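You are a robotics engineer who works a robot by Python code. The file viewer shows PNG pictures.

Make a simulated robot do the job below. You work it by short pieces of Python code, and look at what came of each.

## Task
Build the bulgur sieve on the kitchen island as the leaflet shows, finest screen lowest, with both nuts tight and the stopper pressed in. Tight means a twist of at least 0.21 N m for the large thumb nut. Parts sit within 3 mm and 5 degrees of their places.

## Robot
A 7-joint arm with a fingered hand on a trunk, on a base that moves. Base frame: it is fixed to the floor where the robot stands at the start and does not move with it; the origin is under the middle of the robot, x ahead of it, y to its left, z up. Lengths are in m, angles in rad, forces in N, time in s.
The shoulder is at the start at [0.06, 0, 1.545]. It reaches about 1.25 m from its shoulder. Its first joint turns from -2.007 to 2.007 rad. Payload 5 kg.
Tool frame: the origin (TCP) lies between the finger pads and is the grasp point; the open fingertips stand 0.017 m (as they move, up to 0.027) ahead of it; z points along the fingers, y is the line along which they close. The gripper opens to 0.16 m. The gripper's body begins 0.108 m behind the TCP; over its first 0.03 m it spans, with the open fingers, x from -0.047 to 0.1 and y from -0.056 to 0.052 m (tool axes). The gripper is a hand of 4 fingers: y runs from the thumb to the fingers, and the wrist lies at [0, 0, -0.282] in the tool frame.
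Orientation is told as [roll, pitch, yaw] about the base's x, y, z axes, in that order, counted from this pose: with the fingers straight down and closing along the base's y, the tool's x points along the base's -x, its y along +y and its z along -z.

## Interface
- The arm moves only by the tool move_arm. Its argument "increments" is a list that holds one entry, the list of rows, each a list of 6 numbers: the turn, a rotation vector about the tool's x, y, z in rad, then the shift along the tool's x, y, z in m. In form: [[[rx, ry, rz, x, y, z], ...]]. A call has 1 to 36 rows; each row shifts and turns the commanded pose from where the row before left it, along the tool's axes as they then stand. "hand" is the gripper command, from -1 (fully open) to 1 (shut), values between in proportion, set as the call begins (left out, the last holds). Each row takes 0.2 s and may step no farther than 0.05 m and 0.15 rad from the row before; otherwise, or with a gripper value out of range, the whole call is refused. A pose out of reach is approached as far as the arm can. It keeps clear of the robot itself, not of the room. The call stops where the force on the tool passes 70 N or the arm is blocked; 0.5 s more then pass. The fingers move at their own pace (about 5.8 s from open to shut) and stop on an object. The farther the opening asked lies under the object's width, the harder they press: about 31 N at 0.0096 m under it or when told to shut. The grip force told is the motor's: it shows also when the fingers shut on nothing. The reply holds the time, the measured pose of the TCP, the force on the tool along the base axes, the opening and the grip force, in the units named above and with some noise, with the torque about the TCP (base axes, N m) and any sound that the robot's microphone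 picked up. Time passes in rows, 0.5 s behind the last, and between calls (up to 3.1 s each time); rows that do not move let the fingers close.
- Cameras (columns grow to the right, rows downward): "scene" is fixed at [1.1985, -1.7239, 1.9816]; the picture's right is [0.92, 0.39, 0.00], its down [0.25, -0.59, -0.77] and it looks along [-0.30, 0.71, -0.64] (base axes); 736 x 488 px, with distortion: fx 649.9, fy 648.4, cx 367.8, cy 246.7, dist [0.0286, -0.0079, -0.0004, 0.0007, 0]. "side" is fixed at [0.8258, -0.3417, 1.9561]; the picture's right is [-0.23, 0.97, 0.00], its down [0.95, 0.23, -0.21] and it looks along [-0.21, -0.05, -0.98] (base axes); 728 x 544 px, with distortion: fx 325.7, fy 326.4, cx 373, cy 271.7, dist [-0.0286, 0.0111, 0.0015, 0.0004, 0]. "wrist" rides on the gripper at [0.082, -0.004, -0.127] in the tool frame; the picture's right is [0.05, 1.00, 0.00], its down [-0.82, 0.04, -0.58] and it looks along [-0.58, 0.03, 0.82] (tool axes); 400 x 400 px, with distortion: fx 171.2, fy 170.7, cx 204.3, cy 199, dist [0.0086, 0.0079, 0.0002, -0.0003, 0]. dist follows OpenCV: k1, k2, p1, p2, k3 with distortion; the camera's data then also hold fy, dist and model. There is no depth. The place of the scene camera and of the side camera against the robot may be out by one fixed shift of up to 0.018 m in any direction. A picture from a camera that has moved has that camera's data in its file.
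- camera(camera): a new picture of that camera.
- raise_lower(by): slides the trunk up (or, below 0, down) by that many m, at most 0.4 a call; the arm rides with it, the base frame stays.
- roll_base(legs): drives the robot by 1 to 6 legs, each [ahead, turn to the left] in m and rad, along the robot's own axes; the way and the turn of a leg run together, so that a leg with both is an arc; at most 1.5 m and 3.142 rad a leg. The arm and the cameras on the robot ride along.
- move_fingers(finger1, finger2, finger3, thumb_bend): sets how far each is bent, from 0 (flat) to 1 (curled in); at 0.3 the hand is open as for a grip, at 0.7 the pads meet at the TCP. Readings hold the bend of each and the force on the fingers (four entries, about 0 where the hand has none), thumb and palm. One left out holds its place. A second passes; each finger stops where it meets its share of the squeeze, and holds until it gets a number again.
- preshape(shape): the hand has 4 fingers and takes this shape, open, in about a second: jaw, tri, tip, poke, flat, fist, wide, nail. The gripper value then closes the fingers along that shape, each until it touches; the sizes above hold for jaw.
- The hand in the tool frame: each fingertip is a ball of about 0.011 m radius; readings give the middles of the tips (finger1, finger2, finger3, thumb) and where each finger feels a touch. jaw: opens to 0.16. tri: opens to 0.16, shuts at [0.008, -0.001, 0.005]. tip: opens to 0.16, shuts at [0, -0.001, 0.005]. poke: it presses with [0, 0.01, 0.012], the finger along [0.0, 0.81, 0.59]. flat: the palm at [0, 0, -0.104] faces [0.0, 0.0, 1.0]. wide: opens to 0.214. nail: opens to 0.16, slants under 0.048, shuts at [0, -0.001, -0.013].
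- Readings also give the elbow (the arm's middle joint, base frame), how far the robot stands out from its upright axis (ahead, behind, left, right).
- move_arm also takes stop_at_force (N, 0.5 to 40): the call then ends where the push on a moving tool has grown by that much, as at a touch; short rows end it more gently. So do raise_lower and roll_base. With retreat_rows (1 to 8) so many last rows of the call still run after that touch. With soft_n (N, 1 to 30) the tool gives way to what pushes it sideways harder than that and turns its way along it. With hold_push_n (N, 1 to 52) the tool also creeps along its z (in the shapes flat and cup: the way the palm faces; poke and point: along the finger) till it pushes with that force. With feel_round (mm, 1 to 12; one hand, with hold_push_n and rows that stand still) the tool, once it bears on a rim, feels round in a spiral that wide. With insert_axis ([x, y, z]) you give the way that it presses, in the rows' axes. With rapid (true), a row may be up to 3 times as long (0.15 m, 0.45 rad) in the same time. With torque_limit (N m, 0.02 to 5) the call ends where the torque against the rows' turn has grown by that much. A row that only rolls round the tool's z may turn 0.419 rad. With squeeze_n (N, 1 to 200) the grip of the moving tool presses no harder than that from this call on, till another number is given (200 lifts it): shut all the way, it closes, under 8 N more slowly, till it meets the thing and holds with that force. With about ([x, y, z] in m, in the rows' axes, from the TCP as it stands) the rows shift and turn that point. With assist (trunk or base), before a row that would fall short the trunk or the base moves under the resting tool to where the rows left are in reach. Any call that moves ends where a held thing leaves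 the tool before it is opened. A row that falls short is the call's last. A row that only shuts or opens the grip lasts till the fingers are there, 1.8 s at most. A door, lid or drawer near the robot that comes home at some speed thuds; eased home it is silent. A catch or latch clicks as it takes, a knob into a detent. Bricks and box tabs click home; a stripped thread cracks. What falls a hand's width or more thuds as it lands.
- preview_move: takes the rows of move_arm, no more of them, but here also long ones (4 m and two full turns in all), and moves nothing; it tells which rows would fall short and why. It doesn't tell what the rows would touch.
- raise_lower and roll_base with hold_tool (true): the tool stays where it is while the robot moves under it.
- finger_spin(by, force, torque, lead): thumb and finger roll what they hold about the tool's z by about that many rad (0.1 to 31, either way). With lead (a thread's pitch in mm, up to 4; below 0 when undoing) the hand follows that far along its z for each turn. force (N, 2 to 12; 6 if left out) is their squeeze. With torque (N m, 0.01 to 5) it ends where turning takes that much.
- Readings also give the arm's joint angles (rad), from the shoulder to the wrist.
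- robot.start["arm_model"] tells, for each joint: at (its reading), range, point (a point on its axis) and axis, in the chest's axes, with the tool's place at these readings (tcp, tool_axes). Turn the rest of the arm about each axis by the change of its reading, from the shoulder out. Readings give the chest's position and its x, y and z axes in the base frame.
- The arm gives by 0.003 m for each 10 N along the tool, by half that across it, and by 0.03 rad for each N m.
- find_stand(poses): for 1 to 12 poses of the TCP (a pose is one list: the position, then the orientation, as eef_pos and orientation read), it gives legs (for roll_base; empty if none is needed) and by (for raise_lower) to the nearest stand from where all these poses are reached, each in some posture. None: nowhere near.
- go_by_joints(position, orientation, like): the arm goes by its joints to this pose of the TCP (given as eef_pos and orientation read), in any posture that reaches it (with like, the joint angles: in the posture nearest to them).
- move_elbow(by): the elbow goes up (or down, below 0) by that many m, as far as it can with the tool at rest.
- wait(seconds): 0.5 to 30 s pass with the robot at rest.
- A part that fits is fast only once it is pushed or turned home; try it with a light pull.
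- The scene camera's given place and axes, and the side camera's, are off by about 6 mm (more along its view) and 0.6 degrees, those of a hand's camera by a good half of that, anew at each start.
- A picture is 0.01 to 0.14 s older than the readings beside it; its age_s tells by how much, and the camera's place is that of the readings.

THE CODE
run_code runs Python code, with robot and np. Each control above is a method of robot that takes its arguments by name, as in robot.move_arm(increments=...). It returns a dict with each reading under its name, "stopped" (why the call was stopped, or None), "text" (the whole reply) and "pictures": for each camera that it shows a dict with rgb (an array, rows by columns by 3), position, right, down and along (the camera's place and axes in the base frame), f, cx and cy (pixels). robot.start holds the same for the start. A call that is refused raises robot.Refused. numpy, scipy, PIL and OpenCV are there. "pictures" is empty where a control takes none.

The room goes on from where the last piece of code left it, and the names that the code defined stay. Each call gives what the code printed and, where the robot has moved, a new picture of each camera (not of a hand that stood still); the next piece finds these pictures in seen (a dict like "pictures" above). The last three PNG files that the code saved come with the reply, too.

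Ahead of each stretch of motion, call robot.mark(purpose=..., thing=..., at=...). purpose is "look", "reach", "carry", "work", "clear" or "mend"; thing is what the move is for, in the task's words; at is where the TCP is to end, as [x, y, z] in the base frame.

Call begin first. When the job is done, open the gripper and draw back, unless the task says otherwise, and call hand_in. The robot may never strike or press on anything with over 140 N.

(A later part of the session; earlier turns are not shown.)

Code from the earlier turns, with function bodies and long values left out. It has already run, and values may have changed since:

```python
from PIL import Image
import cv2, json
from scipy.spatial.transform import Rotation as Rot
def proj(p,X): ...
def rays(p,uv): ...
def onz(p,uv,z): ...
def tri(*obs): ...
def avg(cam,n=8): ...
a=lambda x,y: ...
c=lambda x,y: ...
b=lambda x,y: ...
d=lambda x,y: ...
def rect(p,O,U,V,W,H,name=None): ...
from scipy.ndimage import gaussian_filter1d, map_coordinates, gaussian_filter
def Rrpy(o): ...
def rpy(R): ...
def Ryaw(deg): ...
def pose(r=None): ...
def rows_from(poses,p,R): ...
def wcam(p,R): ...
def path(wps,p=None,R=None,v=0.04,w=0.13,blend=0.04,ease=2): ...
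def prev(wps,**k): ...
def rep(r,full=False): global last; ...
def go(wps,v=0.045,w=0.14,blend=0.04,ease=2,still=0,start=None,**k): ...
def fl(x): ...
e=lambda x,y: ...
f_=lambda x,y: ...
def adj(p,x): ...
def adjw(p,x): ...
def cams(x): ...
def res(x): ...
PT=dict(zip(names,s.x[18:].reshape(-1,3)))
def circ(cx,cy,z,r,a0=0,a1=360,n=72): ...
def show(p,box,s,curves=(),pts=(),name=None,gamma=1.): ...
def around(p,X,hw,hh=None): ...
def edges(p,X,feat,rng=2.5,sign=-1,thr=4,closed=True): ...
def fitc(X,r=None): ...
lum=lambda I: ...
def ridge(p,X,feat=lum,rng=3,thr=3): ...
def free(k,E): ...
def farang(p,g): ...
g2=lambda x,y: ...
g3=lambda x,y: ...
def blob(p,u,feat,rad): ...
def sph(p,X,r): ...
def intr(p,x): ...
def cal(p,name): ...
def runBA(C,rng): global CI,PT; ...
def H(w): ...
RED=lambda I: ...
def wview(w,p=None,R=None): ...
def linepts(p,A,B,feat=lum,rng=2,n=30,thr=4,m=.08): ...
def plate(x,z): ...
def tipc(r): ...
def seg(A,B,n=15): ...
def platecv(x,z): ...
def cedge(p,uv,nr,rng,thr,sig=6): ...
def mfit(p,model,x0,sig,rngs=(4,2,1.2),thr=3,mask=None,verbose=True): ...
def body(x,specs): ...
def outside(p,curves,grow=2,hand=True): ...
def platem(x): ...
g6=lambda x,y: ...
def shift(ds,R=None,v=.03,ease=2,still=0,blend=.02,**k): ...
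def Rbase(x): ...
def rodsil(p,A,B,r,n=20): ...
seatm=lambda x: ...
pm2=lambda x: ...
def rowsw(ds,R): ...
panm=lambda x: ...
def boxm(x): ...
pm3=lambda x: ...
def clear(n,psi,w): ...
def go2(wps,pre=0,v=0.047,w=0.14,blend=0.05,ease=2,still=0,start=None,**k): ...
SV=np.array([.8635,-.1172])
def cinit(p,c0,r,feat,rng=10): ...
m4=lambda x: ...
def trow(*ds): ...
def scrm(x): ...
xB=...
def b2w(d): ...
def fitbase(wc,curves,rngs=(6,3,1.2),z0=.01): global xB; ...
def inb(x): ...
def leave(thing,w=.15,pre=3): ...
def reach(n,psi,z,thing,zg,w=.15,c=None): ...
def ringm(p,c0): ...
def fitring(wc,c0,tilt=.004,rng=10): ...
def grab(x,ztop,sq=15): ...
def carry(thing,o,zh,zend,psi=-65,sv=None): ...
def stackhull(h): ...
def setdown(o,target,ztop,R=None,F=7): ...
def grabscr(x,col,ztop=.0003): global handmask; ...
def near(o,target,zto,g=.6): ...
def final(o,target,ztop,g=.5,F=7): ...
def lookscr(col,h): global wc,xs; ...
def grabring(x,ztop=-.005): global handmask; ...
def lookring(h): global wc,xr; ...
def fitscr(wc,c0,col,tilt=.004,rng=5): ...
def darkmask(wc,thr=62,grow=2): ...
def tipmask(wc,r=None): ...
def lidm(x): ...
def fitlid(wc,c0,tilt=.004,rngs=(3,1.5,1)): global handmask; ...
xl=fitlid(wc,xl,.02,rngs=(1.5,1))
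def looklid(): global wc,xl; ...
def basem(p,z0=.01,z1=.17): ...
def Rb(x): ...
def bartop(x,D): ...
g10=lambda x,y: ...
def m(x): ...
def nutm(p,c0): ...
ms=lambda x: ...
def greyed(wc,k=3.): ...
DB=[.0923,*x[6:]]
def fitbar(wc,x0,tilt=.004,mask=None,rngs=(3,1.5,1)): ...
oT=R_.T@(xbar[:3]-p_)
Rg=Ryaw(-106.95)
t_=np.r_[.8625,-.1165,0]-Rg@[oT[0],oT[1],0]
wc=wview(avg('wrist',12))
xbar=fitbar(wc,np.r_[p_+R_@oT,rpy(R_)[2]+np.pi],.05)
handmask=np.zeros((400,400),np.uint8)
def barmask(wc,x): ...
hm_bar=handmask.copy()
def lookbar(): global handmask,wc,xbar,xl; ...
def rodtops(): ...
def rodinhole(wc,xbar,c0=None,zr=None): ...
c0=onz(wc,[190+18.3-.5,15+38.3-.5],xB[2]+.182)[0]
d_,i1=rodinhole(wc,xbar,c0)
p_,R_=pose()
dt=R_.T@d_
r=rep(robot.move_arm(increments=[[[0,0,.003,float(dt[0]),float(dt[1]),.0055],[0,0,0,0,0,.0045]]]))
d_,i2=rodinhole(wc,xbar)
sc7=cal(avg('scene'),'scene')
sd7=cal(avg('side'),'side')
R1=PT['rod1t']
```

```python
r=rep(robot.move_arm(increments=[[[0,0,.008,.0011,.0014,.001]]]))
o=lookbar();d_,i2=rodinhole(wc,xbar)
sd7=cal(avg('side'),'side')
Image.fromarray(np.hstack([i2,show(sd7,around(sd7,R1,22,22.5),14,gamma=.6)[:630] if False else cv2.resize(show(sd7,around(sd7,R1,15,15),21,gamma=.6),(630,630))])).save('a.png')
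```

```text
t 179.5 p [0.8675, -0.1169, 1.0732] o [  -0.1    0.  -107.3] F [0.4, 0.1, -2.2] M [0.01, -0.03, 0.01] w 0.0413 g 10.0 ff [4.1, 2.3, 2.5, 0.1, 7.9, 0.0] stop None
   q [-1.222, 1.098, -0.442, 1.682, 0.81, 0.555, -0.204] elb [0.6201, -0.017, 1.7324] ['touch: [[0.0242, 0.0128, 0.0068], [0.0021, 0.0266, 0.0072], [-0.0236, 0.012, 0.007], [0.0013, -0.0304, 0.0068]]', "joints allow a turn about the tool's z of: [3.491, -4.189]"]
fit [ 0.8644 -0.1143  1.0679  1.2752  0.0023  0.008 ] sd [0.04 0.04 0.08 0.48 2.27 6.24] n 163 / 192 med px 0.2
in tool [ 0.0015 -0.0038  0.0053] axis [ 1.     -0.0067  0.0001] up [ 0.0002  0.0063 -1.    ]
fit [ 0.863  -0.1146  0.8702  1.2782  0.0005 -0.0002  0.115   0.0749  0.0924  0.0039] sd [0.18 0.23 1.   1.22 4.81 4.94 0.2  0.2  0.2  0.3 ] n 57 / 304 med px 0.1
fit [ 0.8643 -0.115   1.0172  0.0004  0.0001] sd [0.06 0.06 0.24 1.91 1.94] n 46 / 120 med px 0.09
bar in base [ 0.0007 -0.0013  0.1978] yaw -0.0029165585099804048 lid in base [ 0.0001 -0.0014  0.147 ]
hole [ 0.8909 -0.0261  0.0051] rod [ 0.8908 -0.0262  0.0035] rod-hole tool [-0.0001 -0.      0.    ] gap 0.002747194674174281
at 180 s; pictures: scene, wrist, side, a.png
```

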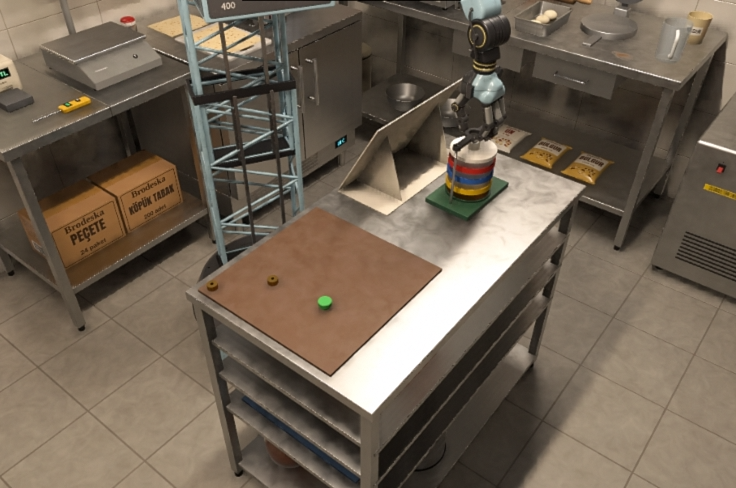

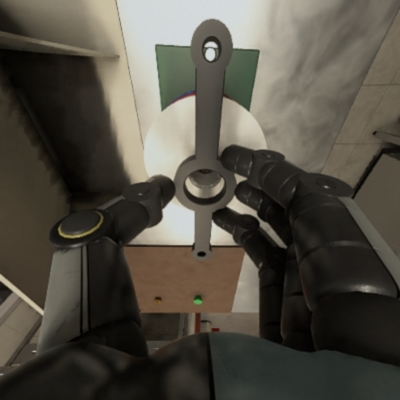

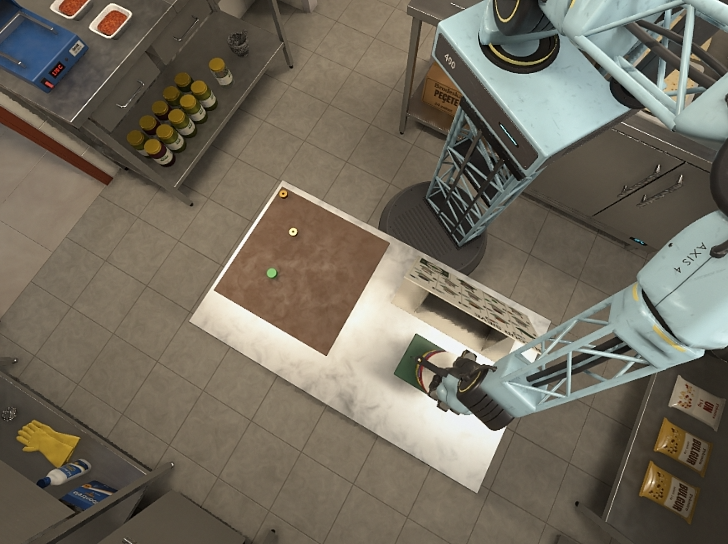

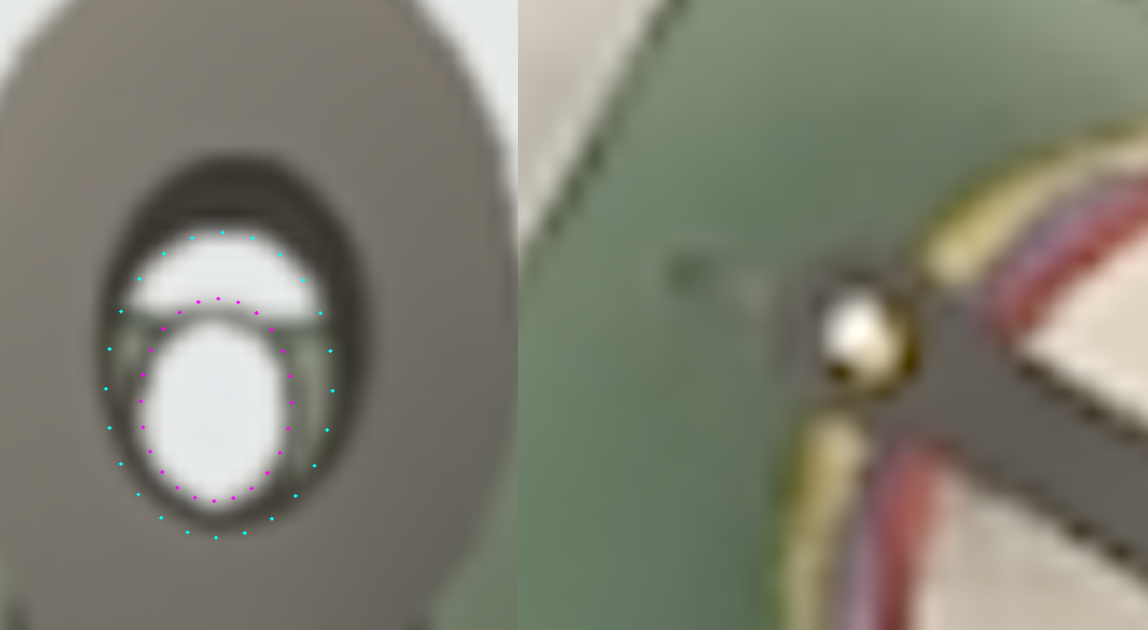

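```python
r=rep(robot.move_arm(increments=[trow([-.0005,0,.002],[0,0,.002],[0,0,.002],[0,0,.003])+trow([0,0,.004])*6+trow([0,0,.002])*4+[[0.]*6]*2],stop_at_force=5))
o=lookbar()
sc7=cal(avg('scene'),'scene');_=show(sc7,around(sc7,[*SV,1.0],45,45),9,gamma=.9,name='b.png')
```

```text
t 181.1 p [0.8683, -0.1178, 1.0679] o [  -0.1    0.  -107.3] F [-1.1, -1.0, -0.8] M [-0.02, 0.04, 0.03] w 0.041 g 10.0 ff [4.2, 2.5, 3.0, 0.1, 9.0, 0.0] stop stopped in row 5: the force on the tool changed by as much as was asked; the commanded pose now lies on the row's line, as far along as the tool got
   q [-1.216, 1.107, -0.435, 1.676, 0.808, 0.55, -0.202] elb [0.6213, -0.0149, 1.7269] ['touch: [[0.0239, 0.0125, 0.0061], [0.0019, 0.0264, 0.0075], [-0.0228, 0.0124, 0.0062], [0.0007, -0.0296, 0.007]]', "joints allow a turn about the tool's z of: [3.491, -4.189]", "stopped in row 5: the force on the tool changed by as much as was asked; the commanded pose now lies on the row's line, as far along as the tool got"]
fit [ 0.8649 -0.1154  1.0627  1.2792 -0.0039  0.0114] sd [0.04 0.04 0.08 0.47 2.21 6.29] n 164 / 192 med px 0.19
in tool [ 0.0013 -0.0039  0.0052] axis [ 0.9999 -0.0106  0.007 ] up [ 0.0071  0.0078 -0.9999]
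fit [ 0.8628 -0.1155  0.8708  1.2778  0.0006 -0.0001  0.115   0.0749  0.0924  0.0039] sd [0.18 0.23 0.99 1.19 4.8  4.94 0.2  0.2  0.2  0.3 ] n 58 / 304 med px 0.09
fit [ 0.8641 -0.1159  1.0176  0.001   0.0004] sd [0.07 0.06 0.21 1.87 1.95] n 50 / 120 med px 0.1
bar in base [ 0.0009 -0.002   0.1919] yaw 0.0014320574404449449 lid in base [ 0.0001 -0.0014  0.1468]
at 181 s; pictures: scene, wrist, side, b.png
```

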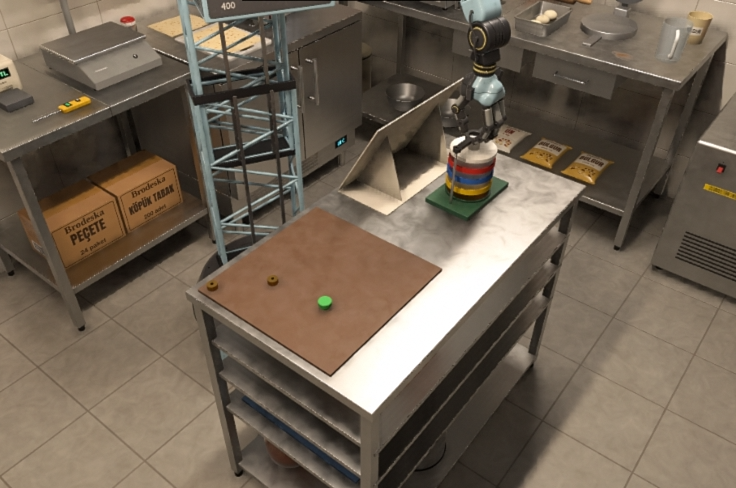

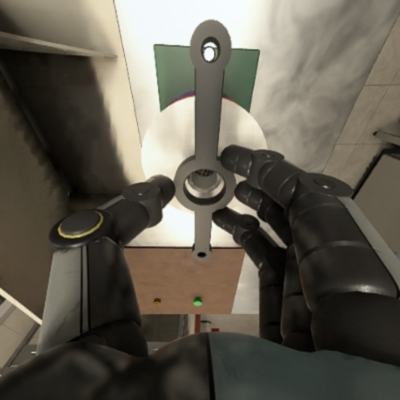

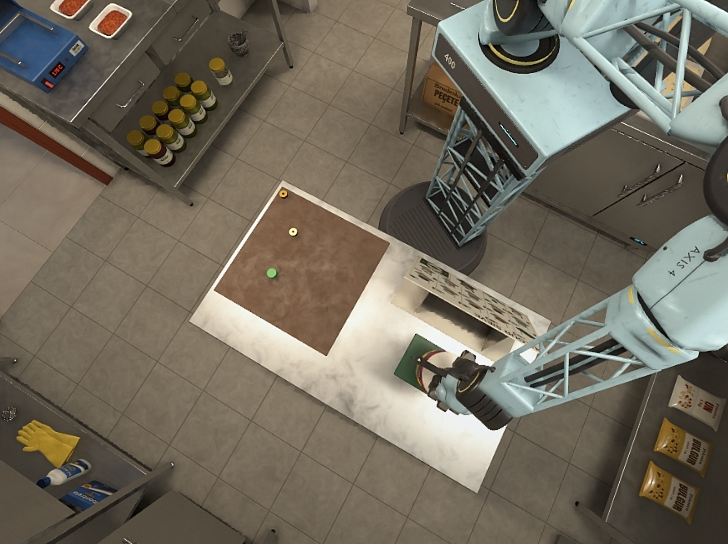

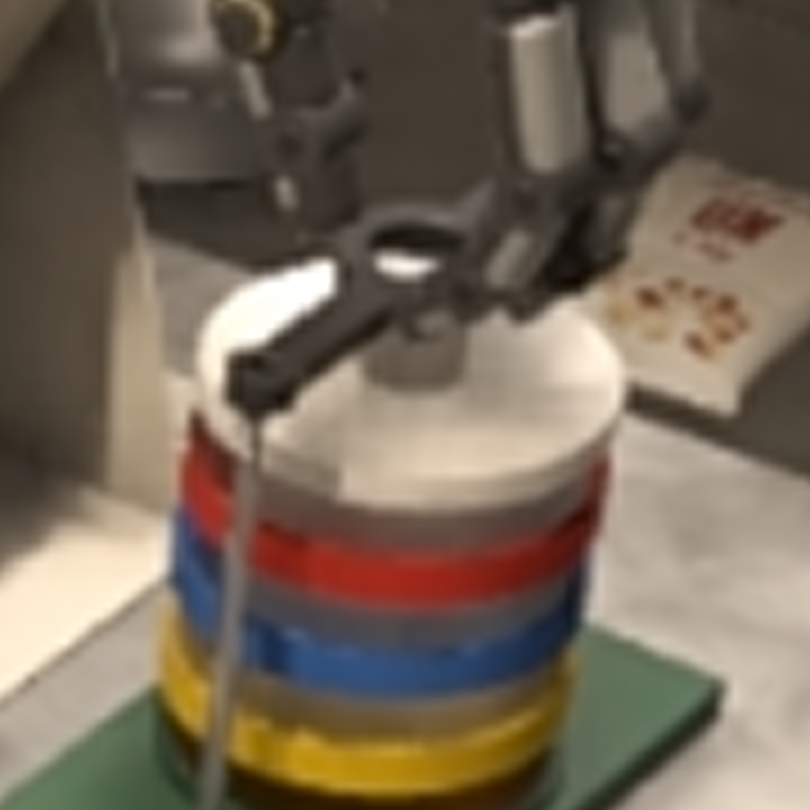

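```python
d_,i1=rodinhole(wc,xbar)
r=rep(robot.move_arm(increments=[trow([-.0008,-.0006,.001],[0,0,.002],[0,0,.002],[0,0,.003],[0,0,.003])+[[0.]*6]*2],stop_at_force=6))
o=lookbar();i2=show(wc,(195,25,232,70),14,gamma=.8)
Image.fromarray(np.hstack([i1,i2])).save('a.png')
```

```text
hole [ 0.8912 -0.027   0.005 ] rod [ 0.8907 -0.0272  0.0035] rod-hole tool [-0.0004 -0.0004  0.    ] gap -0.003733980536517633
t 182.6 p [0.8668, -0.1164, 1.0575] o [  -0.1    0.  -107.3] F [0.6, 0.0, -1.2] M [-0.02, 0.04, 0.05] w 0.041 g 10.2 ff [4.8, 2.6, 2.8, 0.1, 8.0, 0.0] stop None
   q [-1.208, 1.122, -0.422, 1.67, 0.812, 0.536, -0.206] elb [0.626, -0.0182, 1.7196] ['mean force: [0.03, 0.08, -1.17]', 'touch: [[0.0234, 0.0126, 0.0067], [0.0018, 0.0262, 0.0072], [-0.0239, 0.0124, 0.0062], [0.0007, -0.0297, 0.0076]]', "joints allow a turn about the tool's z of: [3.491, -4.189]"]
fit [ 0.8634 -0.114   1.0521  1.2757  0.0001  0.0027] sd [0.04 0.04 0.08 0.5  2.46 6.26] n 159 / 192 med px 0.2
in tool [ 0.0013 -0.0039  0.0054] axis [ 1.     -0.0071  0.0007] up [ 0.0008  0.0006 -1.    ]
fit [ 0.8624 -0.1142  0.8708  1.2763 -0.0001 -0.0003  0.115   0.0749  0.0924  0.0039] sd [0.18 0.23 0.96 1.15 4.78 4.93 0.2  0.2  0.2  0.3 ] n 58 / 304 med px 0.1
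fit [ 0.8639 -0.1147  1.0177  0.0004  0.0001] sd [0.07 0.06 0.2  1.84 1.95] n 46 / 120 med px 0.11
bar in base [ 0.0005 -0.001   0.1814] yaw -0.0006114708510018829 lid in base [-0.0001 -0.0016  0.147 ]
at 183 s; pictures: scene, wrist, side, a.png
```

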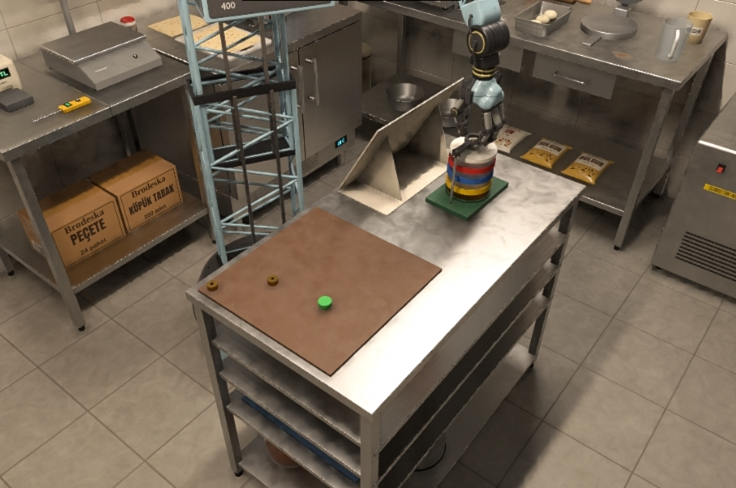

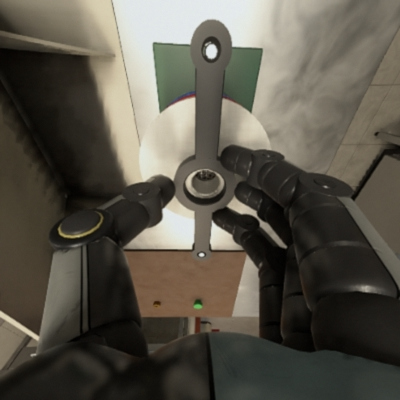

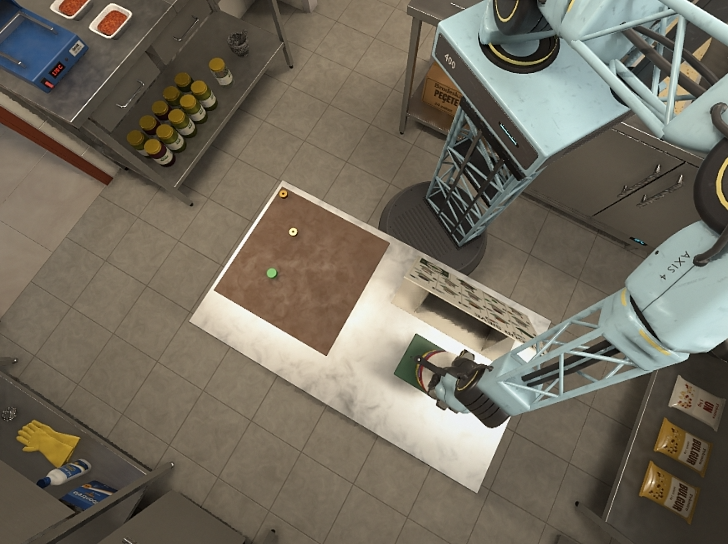

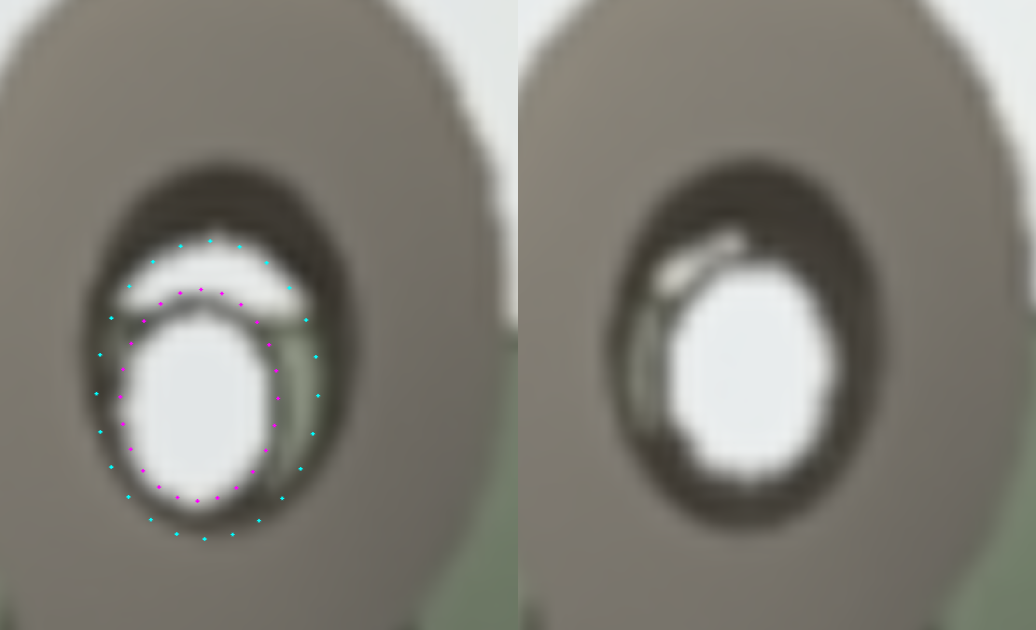

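```python
r=rep(robot.move_arm(increments=[trow([-.0003,0,.004])+trow([0,0,.004])*3+trow([0,0,.002])*5+[[0.]*6]*2],stop_at_force=7))
o=lookbar()
sc7=cal(avg('scene'),'scene');_=show(sc7,around(sc7,[*SV,1.0],45,45),9,gamma=.9,name='b.png')
```

```text
t 185.0 p [0.8666, -0.1185, 1.0368] o [  -0.1    0.  -107.4] F [0.9, 1.8, 1.8] M [-0.05, -0.09, 0.02] w 0.0408 g 9.5 ff [5.4, 3.8, 2.6, 0.0, 7.6, 0.0] stop stopped in row 9: the force on the tool changed by as much as was asked; the commanded pose now lies on the row's line, as far along as the tool got
   q [-1.19, 1.152, -0.401, 1.651, 0.815, 0.513, -0.211] elb [0.6326, -0.0215, 1.7057] ['touch: [[0.024, 0.012, 0.0075], [0.0006, 0.0293, 0.0113], [-0.0249, 0.0113, 0.0085], [0.0013, -0.0303, 0.0076]]', "joints allow a turn about the tool's z of: [3.491, -4.189]", "stopped in row 9: the force on the tool changed by as much as was asked; the commanded pose now lies on the row's line, as far along as the tool got"]
fit [ 0.8633 -0.116   1.0316  1.2765  0.0013 -0.0106] sd [0.04 0.04 0.09 0.49 2.66 7.07] n 143 / 192 med px 0.21
in tool [ 0.0014 -0.0039  0.0052] axis [ 0.9999 -0.01   -0.0043] up [-0.0045 -0.0107 -0.9999]
fit [ 0.8623 -0.1149  0.8705  1.2761  0.0005 -0.0003  0.115   0.0749  0.0924  0.0039] sd [0.18 0.23 0.9  1.1  4.72 4.91 0.2  0.2  0.2  0.3 ] n 60 / 304 med px 0.1
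fit [ 0.8634 -0.1155  1.0178  0.      0.0003] sd [0.06 0.05 0.17 1.75 1.93] n 46 / 120 med px 0.12
bar in base [-0.0007 -0.0013  0.1611] yaw 0.00040275481875418073 lid in base [-0.0001 -0.0012  0.1474]
at 185 s; pictures: scene, wrist, side, b.png
```

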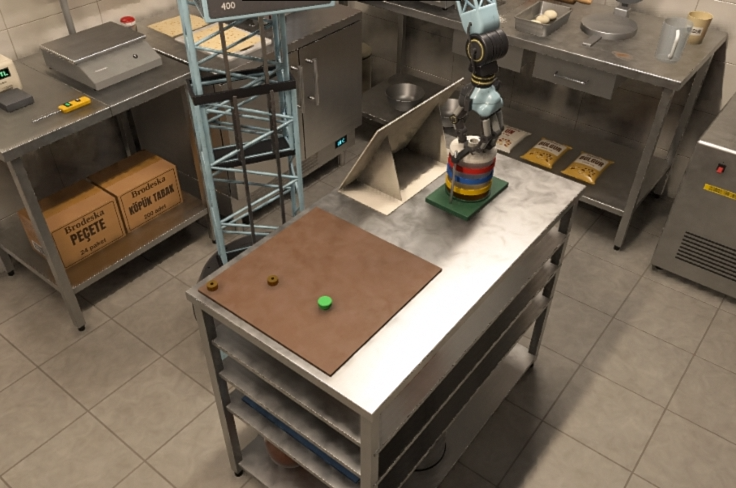

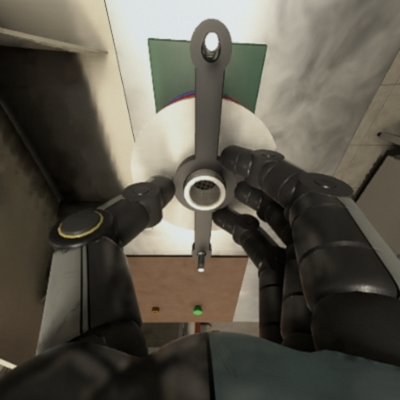

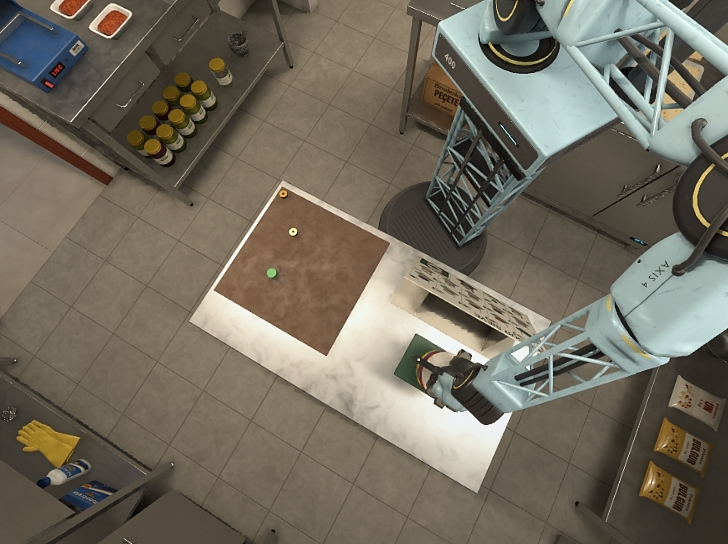

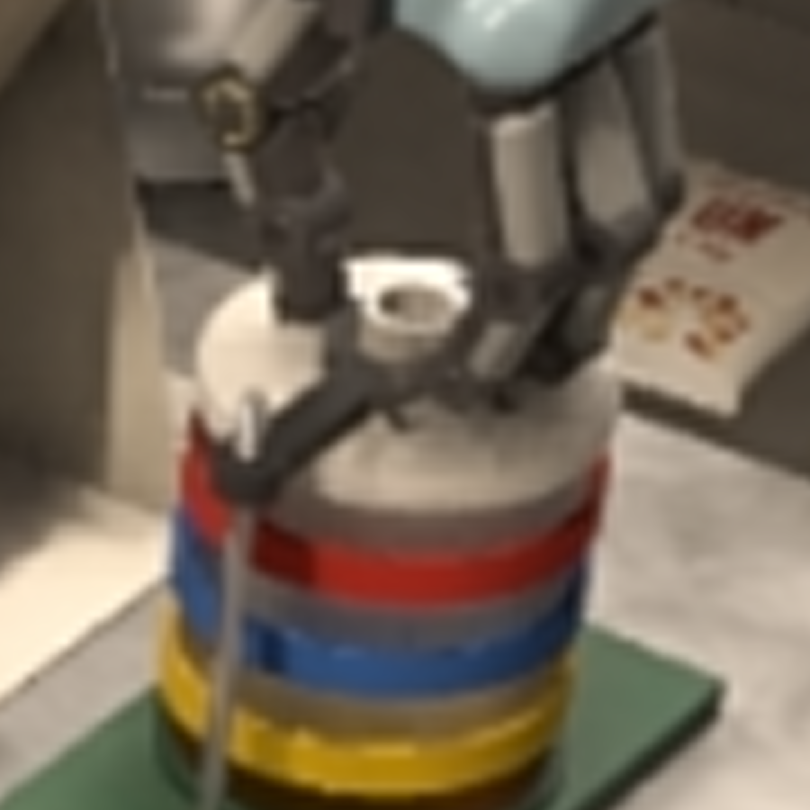

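```python
p_,R_=pose();robot.mark(purpose='clear',thing='clamp bar',at=fl(p_+[0,0,.03]))
r=rep(robot.move_arm(increments=[trow([0,0,-.0012],[0,0,0],[0,0,0],[0,0,0],[0,0,-.002],[0,0,-.01],[0,0,-.018])],hand=H(.08)))
assert r['grip_width']>.06
r=rep(robot.preshape(shape='tip'))
wtop=wview(avg('wrist'))
N2=np.array([.521,-.697,.876]);N1=np.array([.389,-.771,.876])
r=reach(None,-130,.90,'first thumb nut',.879,w=.042,c=N2);print(r['fingertips'])
wc=wview(avg('wrist'))
_=show(wc,(150,120,270,230),8,[circ(*N2,.0135)],name='a.png',gamma=.8)
_=show(wtop,(120,0,320,280),4,[],name='b.png',gamma=.8)
```

```text
t 186.9 p [0.8642, -0.1177, 1.0685] o [  -0.1    0.1 -107.3] F [1.1, -0.4, -0.7] M [0.0, -0.01, 0.02] w 0.0838 g 0.0 ff [0.0, 0.0, 0.0, 0.1, 0.0, 0.0] stop None
   q [-1.206, 1.098, -0.419, 1.684, 0.791, 0.536, -0.194] elb [0.6193, -0.0216, 1.7316] ["joints allow a turn about the tool's z of: [3.491, -4.189]"]
t 187.8 p [0.8643, -0.1178, 1.0685] o [  -0.1    0.  -107.4] F [-0.4, -0.2, 0.1] M [0.0, -0.02, -0.02] w 0.1599 g 0.1 ff [0.0, 0.0, 0.0, 0.1, 0.0, 0.0] stop None
   q [-1.206, 1.1, -0.419, 1.682, 0.789, 0.538, -0.192] elb [0.6193, -0.0216, 1.7316] []
t 192.4 p [0.5202, -0.6951, 0.8955] o [  -0.2    0.2 -130.1] F [-0.4, 0.5, 0.4] M [-0.02, -0.01, 0.02] w 0.0414 g 0.1 ff [0.1, 0.0, 0.1, 0.0, 0.1, 0.1] stop None
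   q [0.059, 1.319, -0.169, 1.691, 0.883, 0.216, -1.063] elb [0.5084, -0.5648, 1.6228] ["joints allow a turn about the tool's z of: [4.363, -3.84]"]
[[0.0299, 0.1254, -0.0154], [0.0001, 0.0315, 0.0064], [-0.0303, 0.1253, -0.0151], [-0.0004, -0.034, 0.0034]]
at 192 s; pictures: scene, wrist, side, a.png, b.png
```

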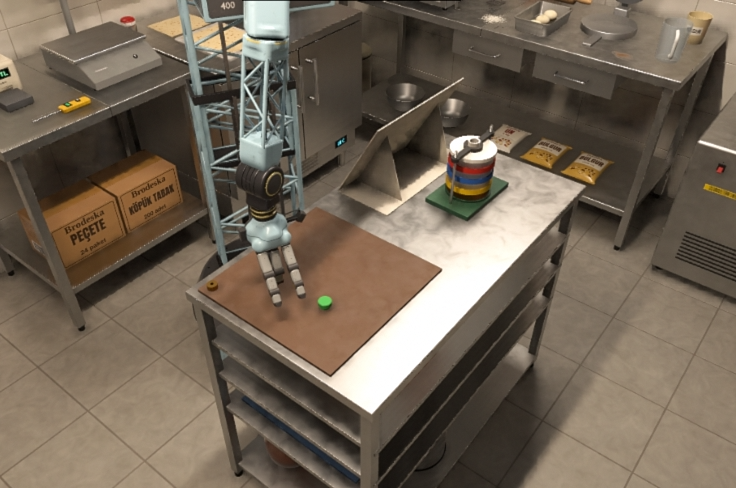

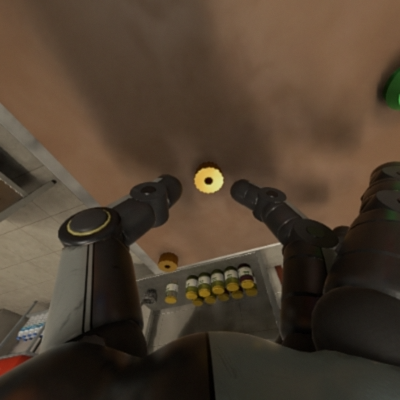

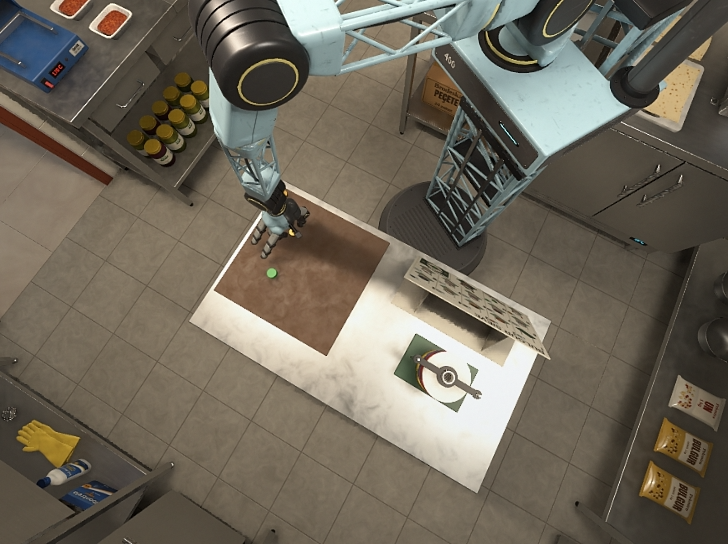

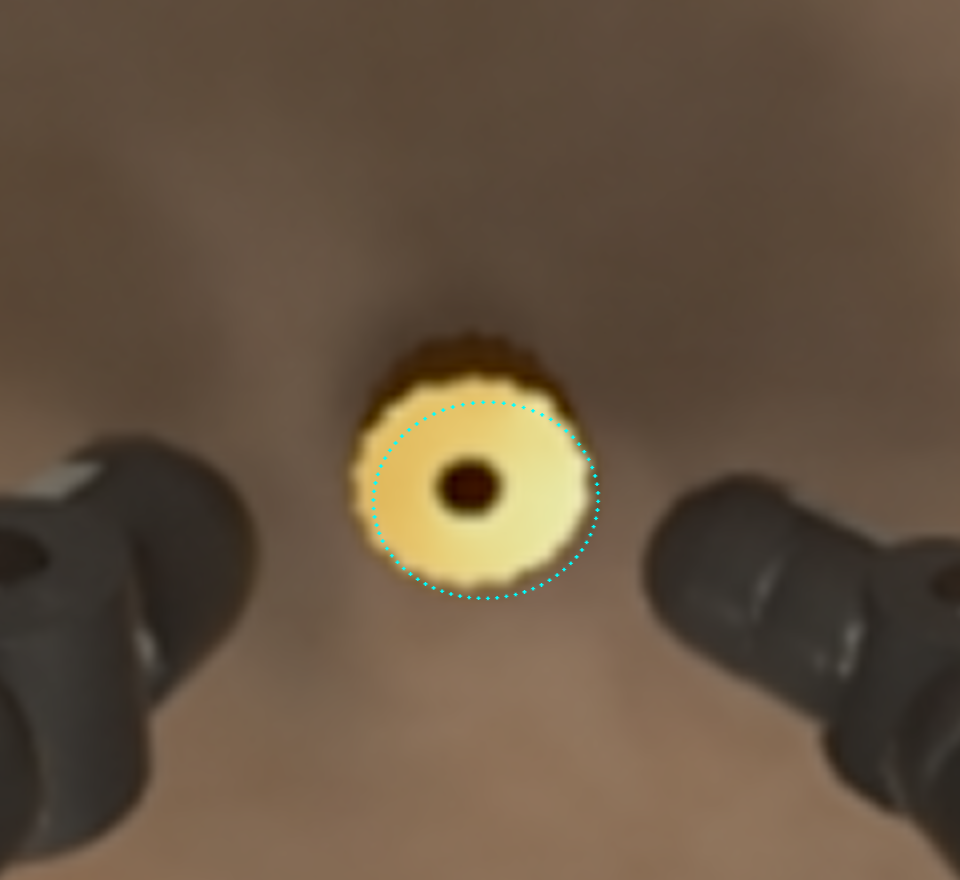

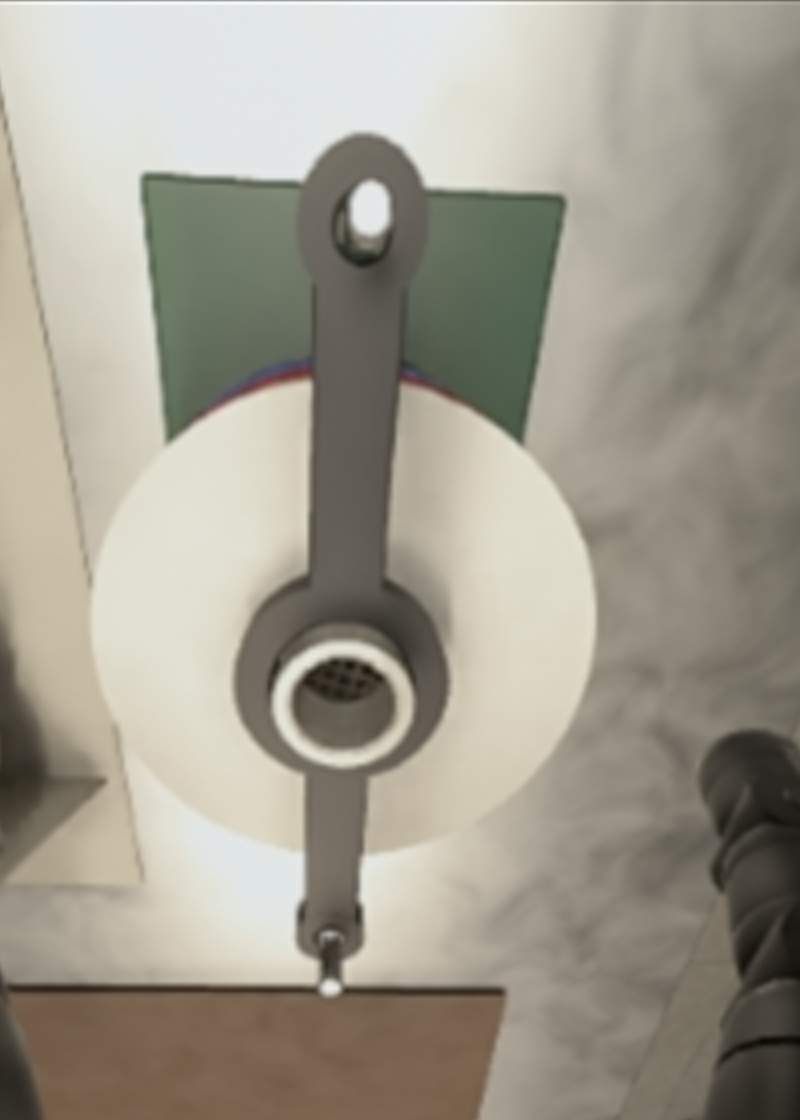

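```python
def nutcv(x,fa,D): return body(np.r_[x[:5]],[(D[0],0,0,360,48),(D[1],0,0,360,16),(D[0],-D[2],fa+120,fa+240,18)])
def nut_on_mat(wc,zmat=.861):
    p_,R_=pose();I=wc['rgbf'];m=((I[...,0]-I[...,2])>.33*I[...,0])&(I[...,1]>.68*I[...,0])&(I[...,0]>70);m[:140]=0;m[230:]=0;m[:,:170]=0;m[:,245:]=0
    u=np.argwhere(m).mean(0)[::-1];c0=onz(wc,u,zmat+.015)[0];fa=farang(wc,c0)
    mm=lambda x:nutcv(np.r_[x[:2],zmat+x[4],0,0],fa,x[2:])
    x,E=mfit(wc,mm,[*c0[:2],.014,.0038,.015],[.003,.003,.001,.0005,.002],rngs=(2,1.5,1))
    X=np.r_[x[:2],zmat+x[4]];print('in tool',R_.T@(X-p_));return X,mm(x)
X,cv=nut_on_mat(wc);i1=show(wc,(165,145,250,225),7,cv,gamma=.8);p_,R_=pose();o=R_.T@(X-p_)
assert np.abs(o[:2]).max()<.006
dz=p_[2]-.8784
r=rep(robot.move_arm(increments=[trow([o[0],o[1]+.002,(dz-.003)*.55],[0,0,(dz-.003)*.45])]))
wc=wview(avg('wrist'));X,cv=nut_on_mat(wc);p_,R_=pose();o=R_.T@(X-p_)
r=rep(robot.move_arm(increments=[trow([o[0],o[1]+.002,.001])+trow([0,0,.001])*5],stop_at_force=2))
wc=wview(avg('wrist'));X,cv=nut_on_mat(wc,pose()[0][2]-.0175)
Image.fromarray(np.hstack([i1,show(wc,(165,145,250,225),7,cv,gamma=.8)])).save('a.png')
```

```text
fit [ 0.5082 -0.7025  0.0163  0.0035  0.0165] sd [0.55 0.43 0.4  0.36 0.75] n 11 / 82 med px 0.33
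in tool [-0.0135 -0.0043  0.018 ]
Traceback (most recent call last):
  File "code66", line 10, in <module>
    assert np.abs(o[:2]).max()<.006
           ^^^^^^^^^^^^^^^^^^^^^^^^
AssertionError
at 192 s; pictures: none, as the robot has not moved
```

```python
def holeuv(wc,u0,rad=9,s=2.5):
    Y=np.log(wc['rgbf'][...,:2].mean(2)+5);D=gaussian_filter(Y,s*2)-gaussian_filter(Y,s*.8);yy,xx=np.mgrid[:400,:400]
    D[(xx-u0[0])**2+(yy-u0[1])**2>rad**2]=-9;return np.array(np.unravel_index(D.argmax(),D.shape)[::-1],float)
def nut_on_mat(wc,X0,zmat=.861):
    p_,R_=pose();u=holeuv(wc,proj(wc,X0)[0],6);c0=onz(wc,u,zmat+.015)[0];fa=farang(wc,c0)
    mm=lambda x:nutcv(np.r_[x[:2],zmat+x[4],0,0],fa,x[2:])
    x,E=mfit(wc,mm,[*c0[:2],.014,.0038,.015],[.003,.003,.001,.0005,.002],rngs=(2,1.5,1))
    X=np.r_[x[:2],zmat+x[4]];print('in tool',R_.T@(X-p_));assert len(E)>50;return X,mm(x)
X,cv=nut_on_mat(wc,N2);i1=show(wc,(165,145,250,225),7,cv,gamma=.8);p_,R_=pose();o=R_.T@(X-p_)
assert np.abs(o[:2]).max()<.006
dz=p_[2]-.8784
r=rep(robot.move_arm(increments=[trow([o[0],o[1]+.002,(dz-.003)*.55],[0,0,(dz-.003)*.45])]))
wc=wview(avg('wrist'));X,cv=nut_on_mat(wc,X);p_,R_=pose();o=R_.T@(X-p_)
assert np.abs(o[:2]).max()<.006
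r=rep(robot.move_arm(increments=[trow([o[0],o[1]+.002,.001])+trow([0,0,.001])*5],stop_at_force=2))
wc=wview(avg('wrist'));X,cv=nut_on_mat(wc,X,pose()[0][2]-.0175)
Image.fromarray(np.hstack([i1,show(wc,(165,145,250,225),7,cv,gamma=.8)])).save('a.png')
```

```text
fit [ 0.5205 -0.6946  0.0139  0.0039  0.0136] sd [0.09 0.12 0.06 0.08 0.28] n 82 / 82 med px 0.12
in tool [0.0005 0.     0.0209]
t 193.3 p [0.5235, -0.698, 0.8839] o [  -0.1    0.2 -130.1] F [0.2, -1.1, 0.2] M [0.04, -0.01, 0.01] w 0.0414 g 0.1 ff [0.0, 0.1, 0.0, 0.1, 0.1, 0.1] stop None
   q [0.058, 1.346, -0.169, 1.66, 0.881, 0.22, -1.054] elb [0.5144, -0.568, 1.6099] ["joints allow a turn about the tool's z of: [4.363, -3.84]"]
fit [ 0.5196 -0.6951  0.014   0.0039  0.0138] sd [0.09 0.11 0.06 0.07 0.25] n 82 / 82 med px 0.1
in tool [-0.0004 -0.0049  0.0091]
t 195.3 p [0.52, -0.6963, 0.8801] o [   0.     0.2 -130.1] F [0.3, 0.1, 0.4] M [-0.03, -0.01, -0.02] w 0.0424 g 0.0 ff [0.1, 0.2, 0.0, 0.0, 0.4, 0.0] stop stopped in row 6: the force on the tool changed by as much as was asked; the commanded pose now lies on the row's line, as far along as the tool got
   q [0.068, 1.353, -0.161, 1.658, 0.88, 0.208, -1.061] elb [0.51, -0.572, 1.6091] ['touch: [-, [-0.0041, 0.0298, 0.0196], -, [-0.0054, -0.0377, 0.019]]', "joints allow a turn about the tool's z of: [4.363, -3.84]", "stopped in row 6: the force on the tool changed by as much as was asked; the commanded pose now lies on the row's line, as far along as the tool got"]
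fit [ 0.5189 -0.6944  0.0139  0.0039  0.0138] sd [0.09 0.11 0.06 0.07 0.24] n 82 / 82 med px 0.15
in tool [ 0.0007 -0.0021  0.0037]
at 195 s; pictures: scene, wrist, side, a.png
```

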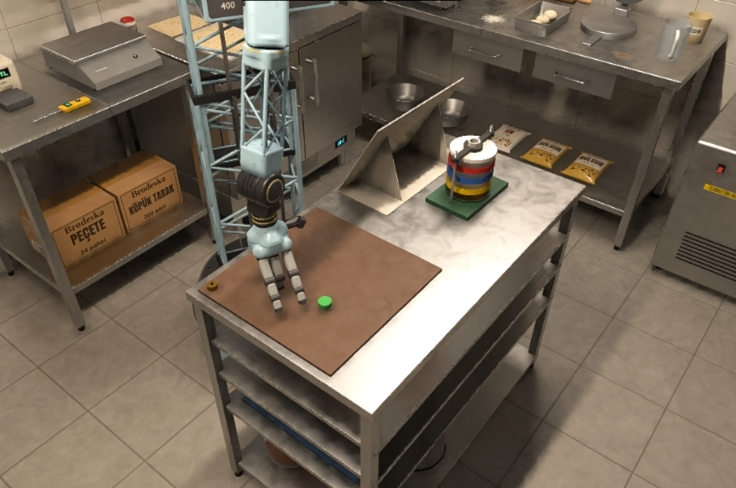

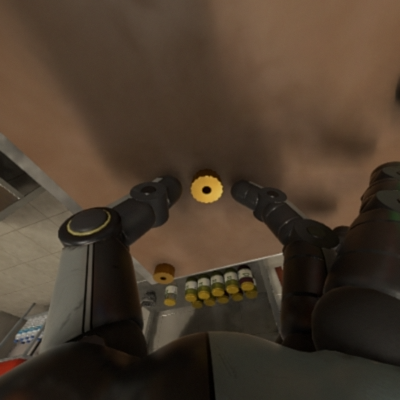

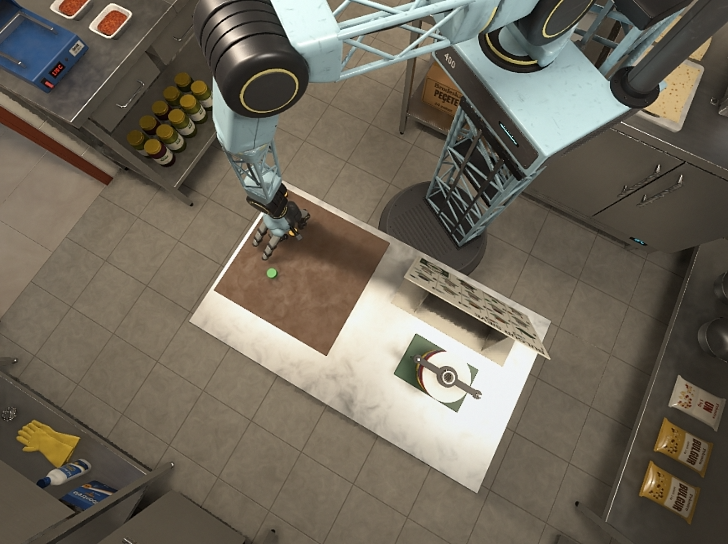

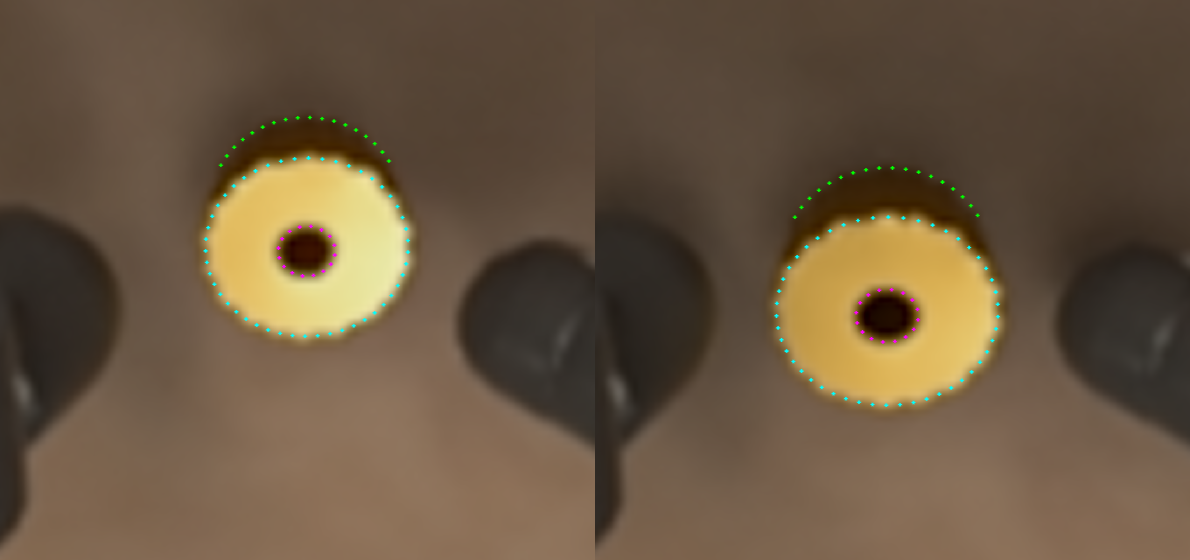

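```python
ND=[.0139,.0039,.0138]
def fitnut(wc,o0,sz=.0007,tilt=.1):
    p_,R_=pose();X0=p_+R_@o0;u=holeuv(wc,proj(wc,X0)[0],6);c0=onz(wc,u,X0[2])[0];fa=farang(wc,c0)
    mm=lambda x:nutcv(x,fa,ND)
    x,E=mfit(wc,mm,[*c0,0,0],[.003,.003,sz,tilt,tilt],rngs=(2,1.5,1))
    o=R_.T@(x[:3]-p_);up=R_.T@Rot.from_rotvec([x[3],x[4],0]).as_matrix()[:,2];print('nut in tool',o,'up',up);return x,o,mm(x)
r=rep(robot.move_arm(increments=[[[0.]*6]*3],hand=1,squeeze_n=8,hold_push_n=3));print(r['fingertips'])
wc=wview(avg('wrist'));xn,oN,cv=fitnut(wc,[.0007,-.002,.003]);i1=show(wc,(165,145,250,225),7,cv,gamma=.8)
assert r['finger forces'][4]>2
robot.mark(purpose='carry',thing='first thumb nut',at=[.891,-.028,1.071])
r=rep(robot.move_arm(increments=[trow([0,0,-.005],[0,0,-.008],[0,0,-.008],[0,0,-.01])]));print(r['fingertips'])
wc=wview(avg('wrist'));xn,oN,cv=fitnut(wc,oN)
Image.fromarray(np.hstack([i1,show(wc,(165,145,250,225),7,cv,gamma=.8)])).save('a.png')
```

```text
t 197.4 p [0.5206, -0.6964, 0.8776] o [  -0.1    0.2 -130.1] F [0.1, -0.5, 2.6] M [-0.01, 0.02, 0.01] w 0.0245 g 7.6 ff [0.0, 7.4, 0.0, 0.0, 8.6, 0.0] stop None
   q [0.066, 1.354, -0.162, 1.658, 0.878, 0.209, -1.059] elb [0.51, -0.572, 1.6091] ['mean force: [-0.52, 0.26, 2.47]', 'touch: [-, [0.0005, 0.0141, 0.0064], -, [-0.0026, -0.0175, 0.0074]]', "joints allow a turn about the tool's z of: [4.363, -3.84]"]
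[[0.0298, 0.1045, -0.0002], [-0.0006, 0.021, 0.0064], [-0.0298, 0.1038, 0.0004], [0.0, -0.0242, 0.0029]]
fit [ 0.5195 -0.6945  0.8748  0.0032  0.0272] sd [ 0.13  0.17  0.35  9.54 10.24] n 71 / 82 med px 0.19
nut in tool [ 0.0007 -0.0021  0.0028] up [ 0.0181  0.0208 -0.9996]
t 198.8 p [0.5216, -0.6962, 0.9081] o [   0.     0.2 -130.1] F [0.1, 0.4, -1.1] M [0.01, -0.04, 0.01] w 0.0242 g 8.1 ff [0.1, 6.3, 0.0, 0.1, 6.3, 0.1] stop None
   q [0.059, 1.297, -0.169, 1.707, 0.866, 0.218, -1.049] elb [0.5092, -0.5701, 1.6329] ['touch: [-, [0.0008, 0.013, 0.0066], -, [-0.0017, -0.0137, 0.0037]]', "joints allow a turn about the tool's z of: [4.363, -3.84]"]
[[0.0299, 0.097, 0.004], [-0.0006, 0.021, 0.0064], [-0.0296, 0.0953, 0.0042], [-0.0003, -0.0232, 0.0044]]
fit [ 0.5202 -0.6944  0.9047 -0.0021  0.0288] sd [0.13 0.16 0.34 8.84 9.93] n 73 / 82 med px 0.12
nut in tool [ 0.0005 -0.0022  0.0034] up [ 0.0241  0.0207 -0.9995]
at 199 s; pictures: scene, wrist, side, a.png
```

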